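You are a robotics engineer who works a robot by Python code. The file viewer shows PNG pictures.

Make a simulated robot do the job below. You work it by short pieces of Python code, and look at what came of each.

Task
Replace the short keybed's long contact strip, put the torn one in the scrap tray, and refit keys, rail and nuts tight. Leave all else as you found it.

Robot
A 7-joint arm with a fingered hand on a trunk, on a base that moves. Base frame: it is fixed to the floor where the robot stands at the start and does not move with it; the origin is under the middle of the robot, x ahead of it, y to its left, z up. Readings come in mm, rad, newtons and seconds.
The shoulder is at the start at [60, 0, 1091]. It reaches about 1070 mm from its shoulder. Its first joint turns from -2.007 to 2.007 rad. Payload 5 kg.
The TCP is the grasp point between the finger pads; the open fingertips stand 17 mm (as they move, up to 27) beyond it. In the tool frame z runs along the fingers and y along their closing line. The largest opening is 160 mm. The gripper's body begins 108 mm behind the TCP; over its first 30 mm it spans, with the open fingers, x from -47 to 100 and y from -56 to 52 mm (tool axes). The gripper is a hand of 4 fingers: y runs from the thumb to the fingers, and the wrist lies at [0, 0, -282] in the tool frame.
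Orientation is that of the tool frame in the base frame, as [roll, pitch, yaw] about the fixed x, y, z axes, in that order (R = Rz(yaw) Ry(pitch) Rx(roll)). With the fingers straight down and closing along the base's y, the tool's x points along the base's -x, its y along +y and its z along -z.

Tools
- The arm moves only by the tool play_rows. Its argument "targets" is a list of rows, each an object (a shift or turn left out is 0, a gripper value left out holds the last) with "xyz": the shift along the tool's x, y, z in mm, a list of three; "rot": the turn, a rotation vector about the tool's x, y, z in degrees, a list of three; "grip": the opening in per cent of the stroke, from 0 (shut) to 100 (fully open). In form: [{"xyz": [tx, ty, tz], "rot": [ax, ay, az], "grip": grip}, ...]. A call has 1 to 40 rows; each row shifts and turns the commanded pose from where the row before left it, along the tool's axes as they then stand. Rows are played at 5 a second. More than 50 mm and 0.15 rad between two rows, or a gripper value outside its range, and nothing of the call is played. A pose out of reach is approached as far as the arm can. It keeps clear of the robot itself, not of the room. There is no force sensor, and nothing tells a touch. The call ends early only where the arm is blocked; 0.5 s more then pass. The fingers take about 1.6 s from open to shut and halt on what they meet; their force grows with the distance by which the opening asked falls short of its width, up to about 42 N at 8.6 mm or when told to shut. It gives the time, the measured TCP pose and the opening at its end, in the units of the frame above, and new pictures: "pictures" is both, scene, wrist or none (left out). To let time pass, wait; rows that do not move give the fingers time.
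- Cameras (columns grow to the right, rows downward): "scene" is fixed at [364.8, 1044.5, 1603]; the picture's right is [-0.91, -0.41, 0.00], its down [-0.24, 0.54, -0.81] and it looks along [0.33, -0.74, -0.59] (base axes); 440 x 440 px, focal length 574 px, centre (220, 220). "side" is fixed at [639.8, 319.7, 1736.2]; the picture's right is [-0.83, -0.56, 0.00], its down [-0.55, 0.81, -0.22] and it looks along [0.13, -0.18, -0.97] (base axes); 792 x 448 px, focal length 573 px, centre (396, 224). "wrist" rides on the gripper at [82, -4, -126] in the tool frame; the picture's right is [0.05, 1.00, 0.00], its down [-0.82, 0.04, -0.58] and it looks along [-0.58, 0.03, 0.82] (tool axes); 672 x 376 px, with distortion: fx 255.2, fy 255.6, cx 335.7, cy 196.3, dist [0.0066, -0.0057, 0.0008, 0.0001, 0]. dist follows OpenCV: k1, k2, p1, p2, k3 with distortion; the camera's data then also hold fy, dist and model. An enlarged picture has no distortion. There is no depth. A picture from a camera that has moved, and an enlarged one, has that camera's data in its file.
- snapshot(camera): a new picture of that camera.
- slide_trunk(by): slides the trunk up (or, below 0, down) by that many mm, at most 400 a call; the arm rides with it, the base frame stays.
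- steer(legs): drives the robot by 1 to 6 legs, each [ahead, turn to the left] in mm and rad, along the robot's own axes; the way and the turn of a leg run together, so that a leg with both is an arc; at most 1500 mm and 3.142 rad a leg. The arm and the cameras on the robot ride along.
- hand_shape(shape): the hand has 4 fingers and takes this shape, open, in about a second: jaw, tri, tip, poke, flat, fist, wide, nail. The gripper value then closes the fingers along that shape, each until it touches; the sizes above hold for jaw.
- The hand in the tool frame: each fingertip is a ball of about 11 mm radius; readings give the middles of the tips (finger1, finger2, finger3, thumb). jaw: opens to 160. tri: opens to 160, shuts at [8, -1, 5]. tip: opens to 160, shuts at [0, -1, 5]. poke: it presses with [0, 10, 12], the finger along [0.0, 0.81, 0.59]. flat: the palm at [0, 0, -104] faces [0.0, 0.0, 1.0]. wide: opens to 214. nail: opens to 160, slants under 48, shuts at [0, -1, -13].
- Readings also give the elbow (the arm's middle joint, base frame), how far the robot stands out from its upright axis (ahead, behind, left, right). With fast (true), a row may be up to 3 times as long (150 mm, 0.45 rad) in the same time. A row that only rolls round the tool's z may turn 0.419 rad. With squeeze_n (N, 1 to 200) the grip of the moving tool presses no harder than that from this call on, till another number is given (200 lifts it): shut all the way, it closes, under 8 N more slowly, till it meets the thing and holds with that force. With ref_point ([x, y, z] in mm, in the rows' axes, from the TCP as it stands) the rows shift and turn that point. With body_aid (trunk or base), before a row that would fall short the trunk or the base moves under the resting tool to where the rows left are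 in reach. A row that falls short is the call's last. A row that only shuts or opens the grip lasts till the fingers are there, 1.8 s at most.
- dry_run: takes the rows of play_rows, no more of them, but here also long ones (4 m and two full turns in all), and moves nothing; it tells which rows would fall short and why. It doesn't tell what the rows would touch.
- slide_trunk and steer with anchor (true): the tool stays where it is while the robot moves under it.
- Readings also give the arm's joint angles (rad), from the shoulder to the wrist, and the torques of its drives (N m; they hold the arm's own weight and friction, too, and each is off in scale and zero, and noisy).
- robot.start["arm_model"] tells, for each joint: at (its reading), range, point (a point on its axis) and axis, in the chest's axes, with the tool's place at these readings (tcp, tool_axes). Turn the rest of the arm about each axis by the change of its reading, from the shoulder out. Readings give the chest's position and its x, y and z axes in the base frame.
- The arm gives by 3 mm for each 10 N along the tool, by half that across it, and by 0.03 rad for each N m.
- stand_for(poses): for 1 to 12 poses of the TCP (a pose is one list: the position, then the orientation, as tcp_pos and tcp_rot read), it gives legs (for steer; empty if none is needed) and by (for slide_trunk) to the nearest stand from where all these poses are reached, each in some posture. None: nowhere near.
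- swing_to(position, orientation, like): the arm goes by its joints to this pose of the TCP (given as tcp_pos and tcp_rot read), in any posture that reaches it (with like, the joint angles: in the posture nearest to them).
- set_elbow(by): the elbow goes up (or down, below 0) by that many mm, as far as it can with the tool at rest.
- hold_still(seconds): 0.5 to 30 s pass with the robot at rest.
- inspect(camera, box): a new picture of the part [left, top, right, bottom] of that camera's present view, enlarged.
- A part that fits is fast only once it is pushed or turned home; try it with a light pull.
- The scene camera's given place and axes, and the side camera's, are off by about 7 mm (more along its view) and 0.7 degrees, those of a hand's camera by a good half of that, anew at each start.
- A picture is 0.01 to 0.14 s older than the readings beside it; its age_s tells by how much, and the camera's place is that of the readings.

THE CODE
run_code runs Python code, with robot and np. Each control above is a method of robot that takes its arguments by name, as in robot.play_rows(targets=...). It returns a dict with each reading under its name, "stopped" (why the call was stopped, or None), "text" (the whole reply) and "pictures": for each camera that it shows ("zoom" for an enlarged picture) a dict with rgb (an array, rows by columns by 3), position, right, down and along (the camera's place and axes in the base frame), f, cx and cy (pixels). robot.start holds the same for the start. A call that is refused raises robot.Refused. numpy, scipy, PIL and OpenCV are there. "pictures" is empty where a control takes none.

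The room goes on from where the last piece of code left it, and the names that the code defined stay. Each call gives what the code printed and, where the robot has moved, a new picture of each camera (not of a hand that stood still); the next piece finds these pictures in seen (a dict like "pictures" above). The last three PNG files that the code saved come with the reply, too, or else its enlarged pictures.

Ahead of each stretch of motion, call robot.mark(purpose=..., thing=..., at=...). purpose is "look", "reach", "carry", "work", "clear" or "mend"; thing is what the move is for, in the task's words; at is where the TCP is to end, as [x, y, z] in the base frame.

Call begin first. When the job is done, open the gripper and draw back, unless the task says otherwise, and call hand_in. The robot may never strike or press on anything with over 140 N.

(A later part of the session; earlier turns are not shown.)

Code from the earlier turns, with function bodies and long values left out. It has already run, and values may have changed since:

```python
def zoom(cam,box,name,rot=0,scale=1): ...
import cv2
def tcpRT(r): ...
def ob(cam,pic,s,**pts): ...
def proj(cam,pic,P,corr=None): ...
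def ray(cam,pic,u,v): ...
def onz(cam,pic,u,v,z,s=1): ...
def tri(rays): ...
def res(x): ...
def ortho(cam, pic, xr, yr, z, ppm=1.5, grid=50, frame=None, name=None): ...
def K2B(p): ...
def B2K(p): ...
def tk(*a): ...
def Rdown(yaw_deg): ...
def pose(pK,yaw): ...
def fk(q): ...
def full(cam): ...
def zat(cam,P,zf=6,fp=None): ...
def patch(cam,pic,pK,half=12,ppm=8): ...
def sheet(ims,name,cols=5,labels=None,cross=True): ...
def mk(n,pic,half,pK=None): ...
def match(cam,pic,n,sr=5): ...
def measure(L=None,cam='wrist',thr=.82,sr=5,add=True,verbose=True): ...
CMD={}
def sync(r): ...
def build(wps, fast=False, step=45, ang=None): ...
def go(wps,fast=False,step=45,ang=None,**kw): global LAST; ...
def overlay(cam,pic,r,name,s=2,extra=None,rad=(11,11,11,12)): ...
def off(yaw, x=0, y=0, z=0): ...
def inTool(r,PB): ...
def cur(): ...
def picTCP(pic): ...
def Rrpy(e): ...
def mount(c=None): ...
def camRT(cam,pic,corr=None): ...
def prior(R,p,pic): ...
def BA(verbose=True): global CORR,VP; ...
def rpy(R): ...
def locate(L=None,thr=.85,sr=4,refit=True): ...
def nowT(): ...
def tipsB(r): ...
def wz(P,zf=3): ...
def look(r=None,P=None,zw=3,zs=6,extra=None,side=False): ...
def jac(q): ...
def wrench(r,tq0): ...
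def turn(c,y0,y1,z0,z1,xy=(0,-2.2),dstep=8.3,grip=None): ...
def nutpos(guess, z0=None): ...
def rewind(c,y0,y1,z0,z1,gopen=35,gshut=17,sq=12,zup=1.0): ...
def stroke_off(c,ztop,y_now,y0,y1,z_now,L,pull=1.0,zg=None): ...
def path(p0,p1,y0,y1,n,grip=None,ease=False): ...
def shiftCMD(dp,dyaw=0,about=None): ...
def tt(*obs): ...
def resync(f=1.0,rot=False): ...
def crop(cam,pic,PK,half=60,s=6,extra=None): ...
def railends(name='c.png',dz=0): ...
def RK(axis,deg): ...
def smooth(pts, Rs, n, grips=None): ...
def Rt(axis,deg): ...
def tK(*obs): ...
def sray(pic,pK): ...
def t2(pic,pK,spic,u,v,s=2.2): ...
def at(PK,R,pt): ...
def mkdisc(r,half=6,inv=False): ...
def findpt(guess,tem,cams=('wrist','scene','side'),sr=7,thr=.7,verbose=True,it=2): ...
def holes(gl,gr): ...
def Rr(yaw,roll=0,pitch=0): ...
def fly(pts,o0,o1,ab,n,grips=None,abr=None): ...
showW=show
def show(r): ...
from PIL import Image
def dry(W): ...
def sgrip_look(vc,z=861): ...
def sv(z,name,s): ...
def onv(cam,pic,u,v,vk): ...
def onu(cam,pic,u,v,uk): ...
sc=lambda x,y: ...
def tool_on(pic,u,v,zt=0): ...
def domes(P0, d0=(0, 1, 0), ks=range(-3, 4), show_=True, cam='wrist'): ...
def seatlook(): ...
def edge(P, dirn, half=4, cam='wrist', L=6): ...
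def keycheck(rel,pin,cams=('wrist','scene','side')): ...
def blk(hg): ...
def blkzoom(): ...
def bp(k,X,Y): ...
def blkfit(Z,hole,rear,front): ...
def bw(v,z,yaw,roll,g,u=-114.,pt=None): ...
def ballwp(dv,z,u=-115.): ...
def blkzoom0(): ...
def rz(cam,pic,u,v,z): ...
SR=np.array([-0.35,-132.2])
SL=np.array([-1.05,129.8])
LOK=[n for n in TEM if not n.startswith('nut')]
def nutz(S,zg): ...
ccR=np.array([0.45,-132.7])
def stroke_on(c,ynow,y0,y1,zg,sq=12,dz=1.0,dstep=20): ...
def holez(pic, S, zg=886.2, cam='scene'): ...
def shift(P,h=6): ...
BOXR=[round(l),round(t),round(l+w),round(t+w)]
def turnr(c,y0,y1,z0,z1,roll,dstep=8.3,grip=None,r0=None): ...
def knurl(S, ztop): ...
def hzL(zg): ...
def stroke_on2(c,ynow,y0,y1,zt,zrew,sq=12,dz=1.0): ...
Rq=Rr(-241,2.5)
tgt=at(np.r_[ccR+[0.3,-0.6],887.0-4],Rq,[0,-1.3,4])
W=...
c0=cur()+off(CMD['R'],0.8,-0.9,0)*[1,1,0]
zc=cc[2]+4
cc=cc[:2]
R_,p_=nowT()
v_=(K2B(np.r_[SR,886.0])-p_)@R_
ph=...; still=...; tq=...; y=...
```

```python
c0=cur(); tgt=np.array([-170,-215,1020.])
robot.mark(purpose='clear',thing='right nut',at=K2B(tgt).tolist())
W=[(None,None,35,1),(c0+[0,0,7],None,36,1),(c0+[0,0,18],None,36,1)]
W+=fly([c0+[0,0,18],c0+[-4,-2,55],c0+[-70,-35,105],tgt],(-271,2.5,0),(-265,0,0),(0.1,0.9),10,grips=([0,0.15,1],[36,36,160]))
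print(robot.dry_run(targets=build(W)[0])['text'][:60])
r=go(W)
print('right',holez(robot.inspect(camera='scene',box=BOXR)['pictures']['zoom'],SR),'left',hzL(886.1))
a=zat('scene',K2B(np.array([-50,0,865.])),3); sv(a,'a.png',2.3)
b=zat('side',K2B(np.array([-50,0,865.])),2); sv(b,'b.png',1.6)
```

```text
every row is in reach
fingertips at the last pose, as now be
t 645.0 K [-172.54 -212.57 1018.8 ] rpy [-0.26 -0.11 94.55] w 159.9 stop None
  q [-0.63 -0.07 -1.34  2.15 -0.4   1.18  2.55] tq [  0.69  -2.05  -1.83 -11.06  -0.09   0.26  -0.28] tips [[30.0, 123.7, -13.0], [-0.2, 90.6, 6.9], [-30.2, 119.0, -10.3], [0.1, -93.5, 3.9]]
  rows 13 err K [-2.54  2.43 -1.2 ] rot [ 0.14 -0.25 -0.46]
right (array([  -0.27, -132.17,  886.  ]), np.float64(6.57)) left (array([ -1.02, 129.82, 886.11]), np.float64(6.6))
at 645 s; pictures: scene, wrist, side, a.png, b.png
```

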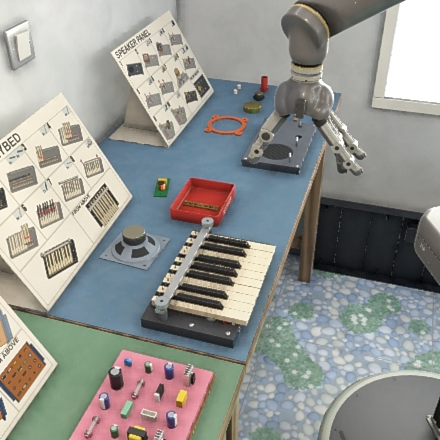

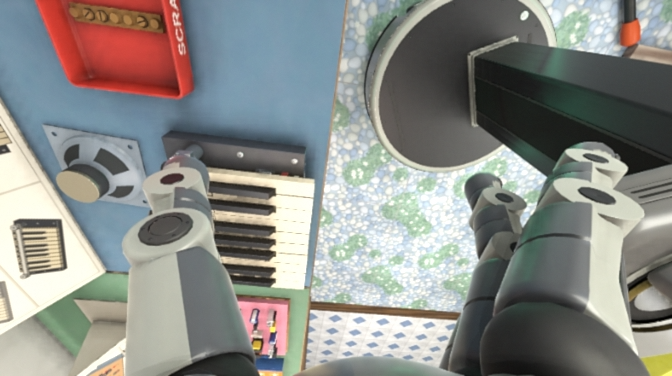

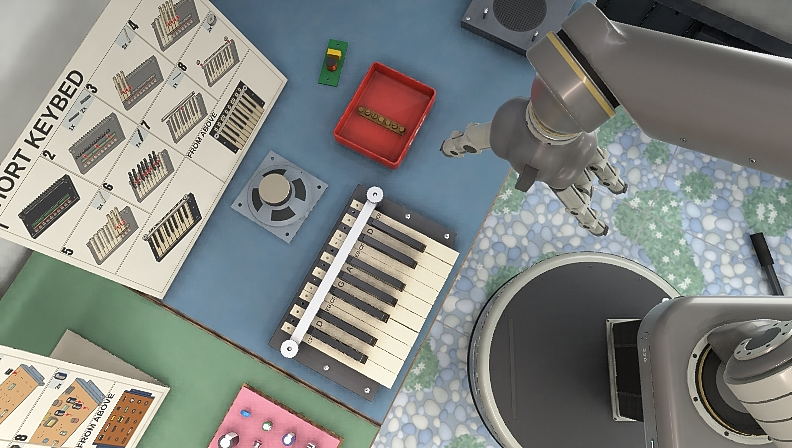

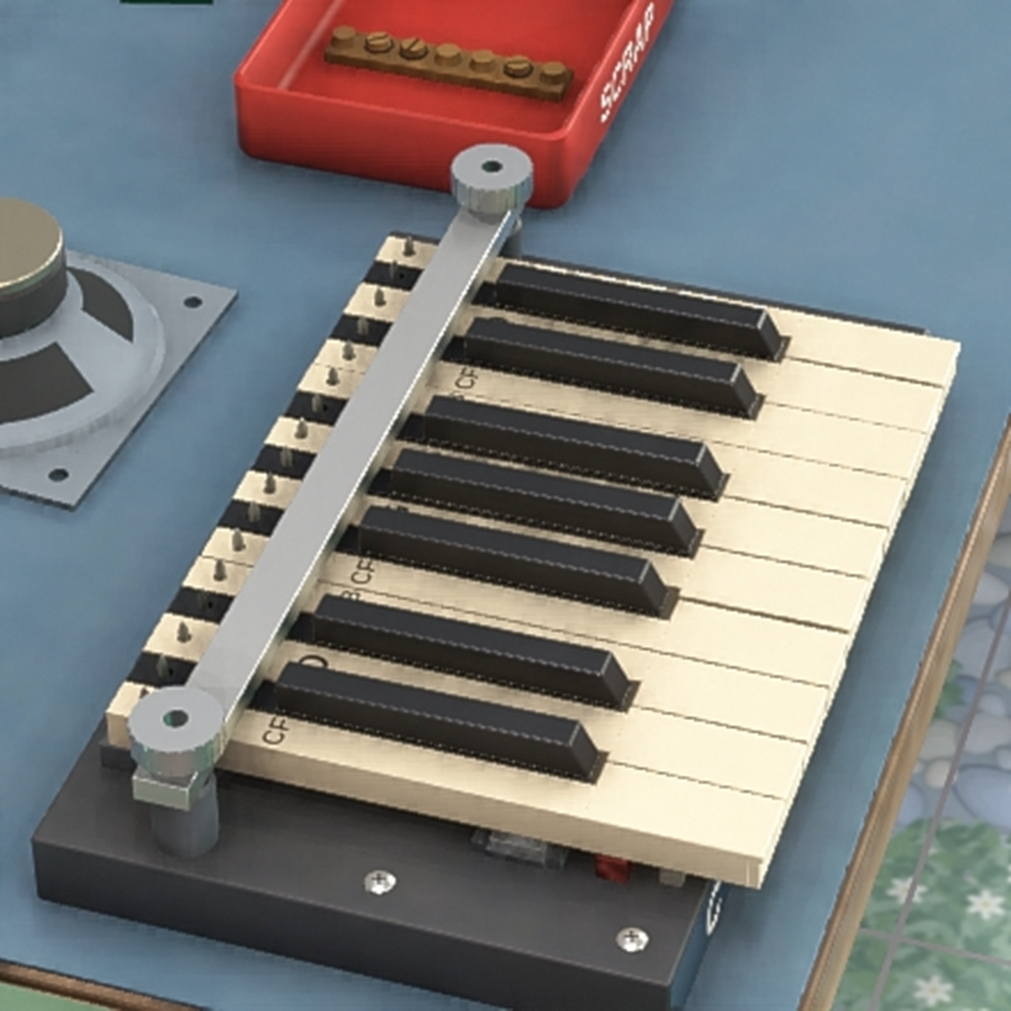

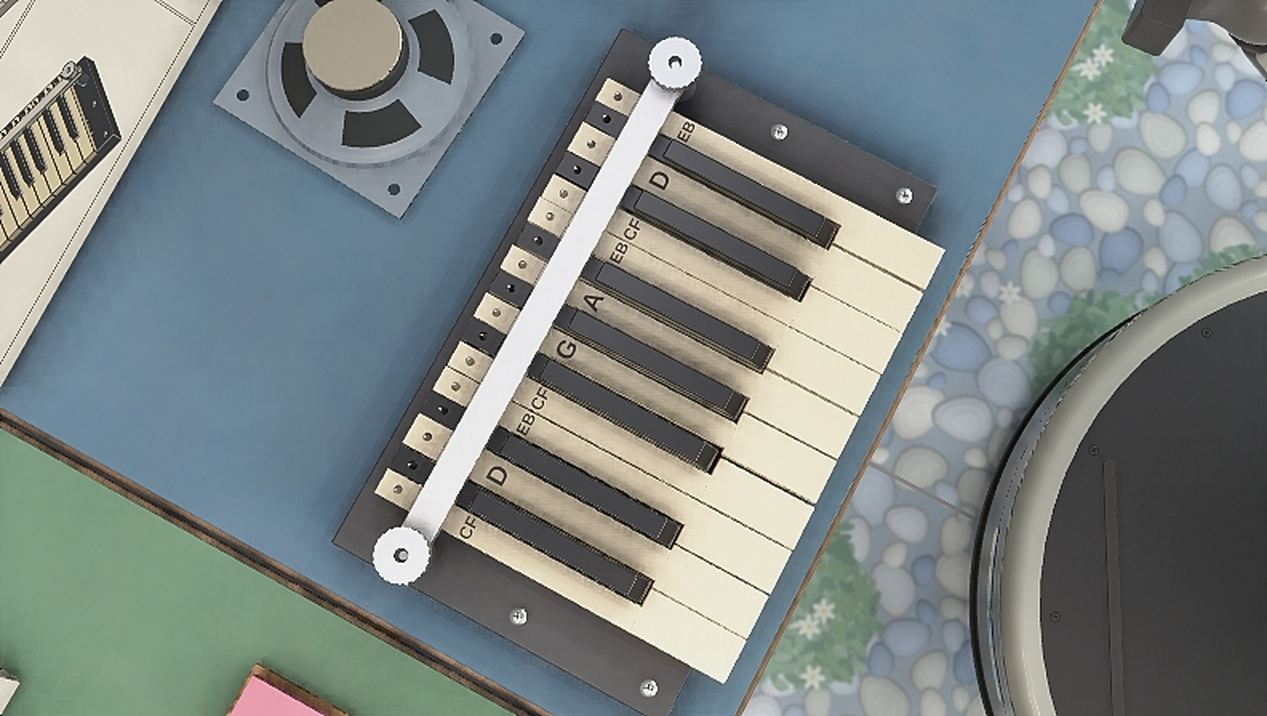

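```python
for cam,name,s in (('scene','a.png',1.5),('side','b.png',1.0)):
    A0=np.asarray(robot.start['pictures'][cam]['rgb']).astype(np.uint8); A1=np.asarray(robot.snapshot(camera=cam)['pictures'][cam]['rgb']).astype(np.uint8)
    g0=A0.astype(float); g1=A1.astype(float); g1*=g0.mean((0,1))/g1.mean((0,1))
    D=np.clip(np.abs(cv2.GaussianBlur(g0,(3,3),0)-cv2.GaussianBlur(g1,(3,3),0)).max(2)*3,0,255).astype(np.uint8)
    im=np.concatenate([A0,A1,np.dstack([D]*3)],1 if cam=='scene' else 0); im=Image.fromarray(im); im.resize((int(im.width*s),int(im.height*s)),Image.LANCZOS).save(name)
```

```text
at 645 s; pictures: a.png, b.png
```

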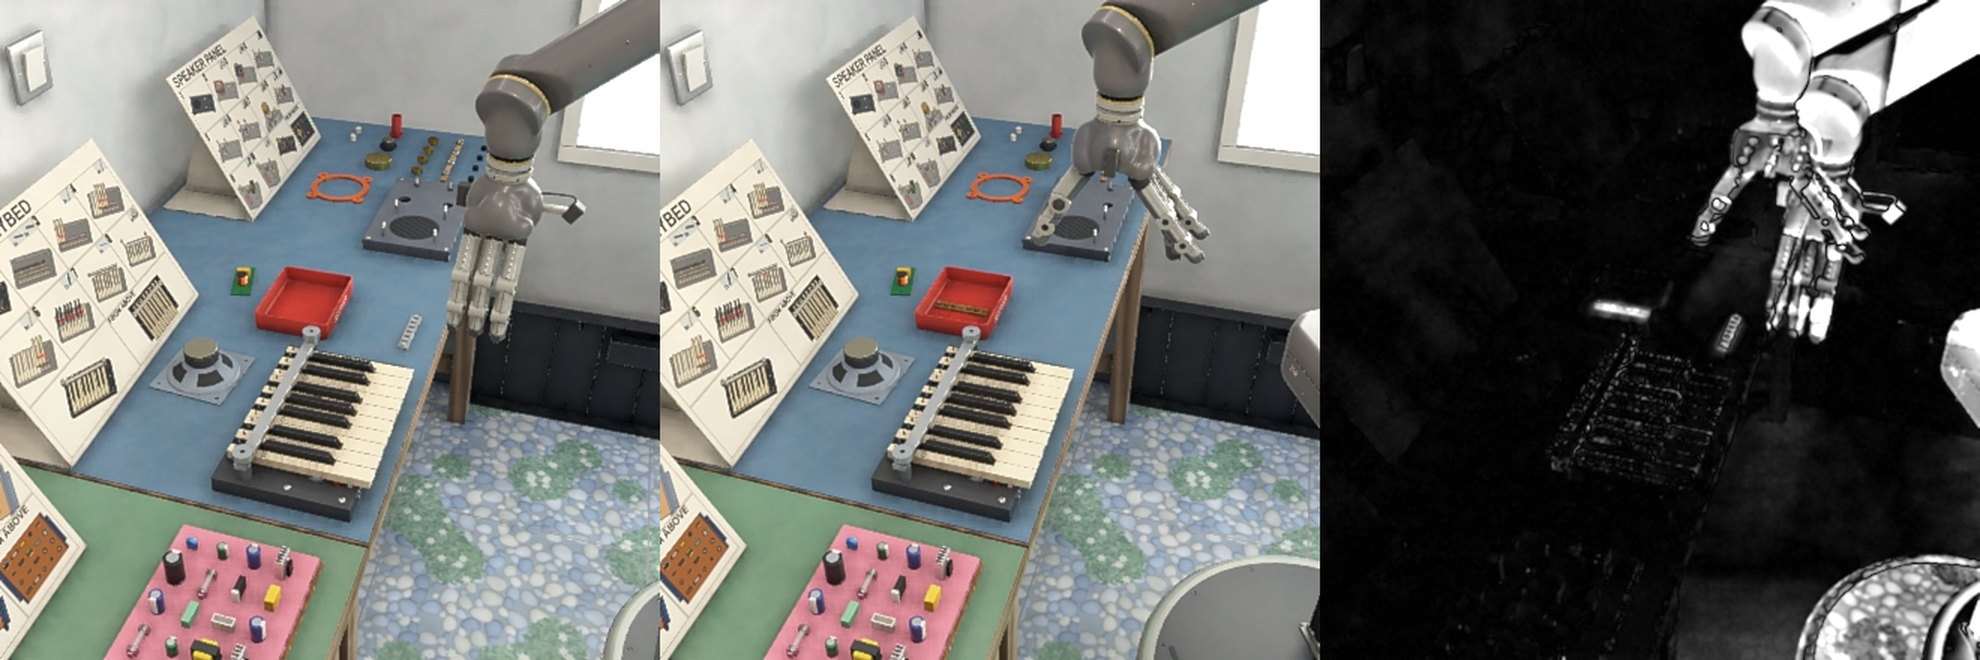

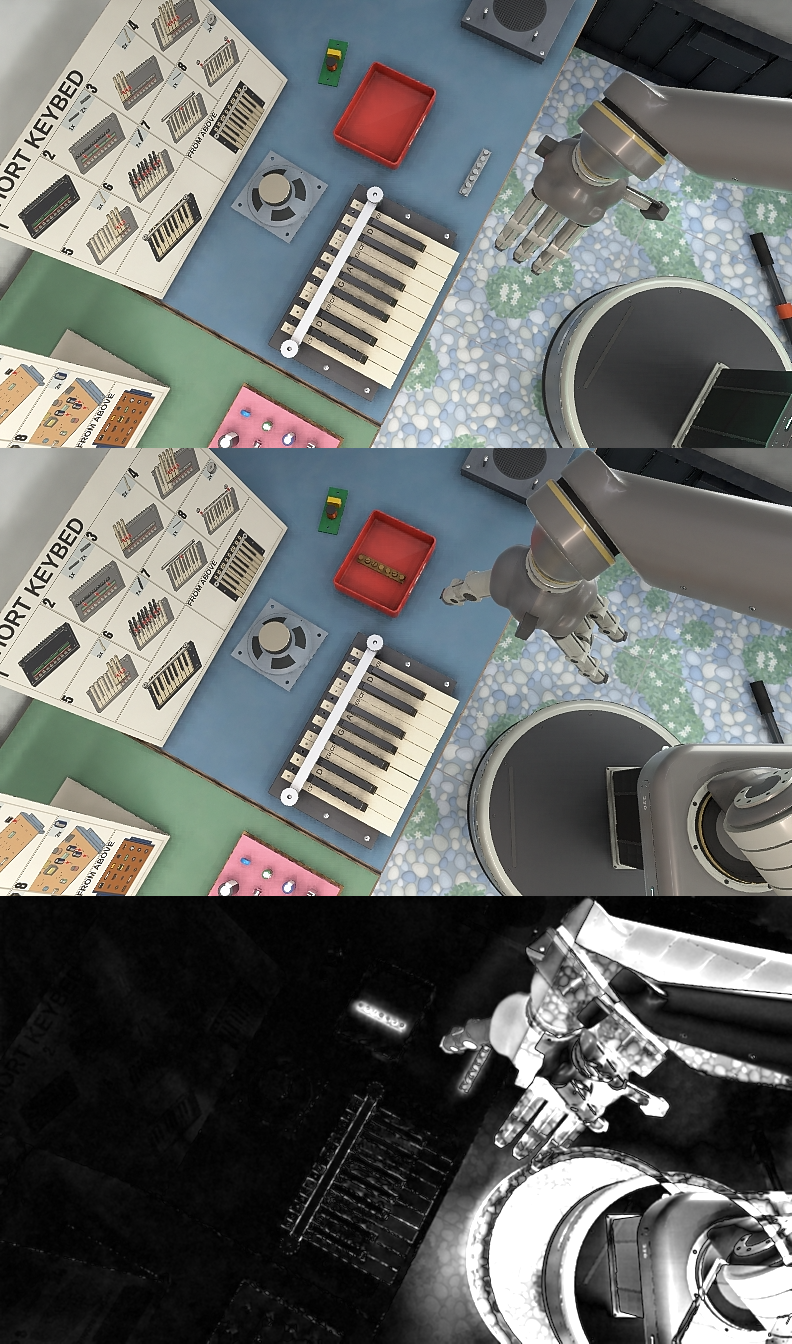

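Request:
hand_in()

```text
Handed in.
```

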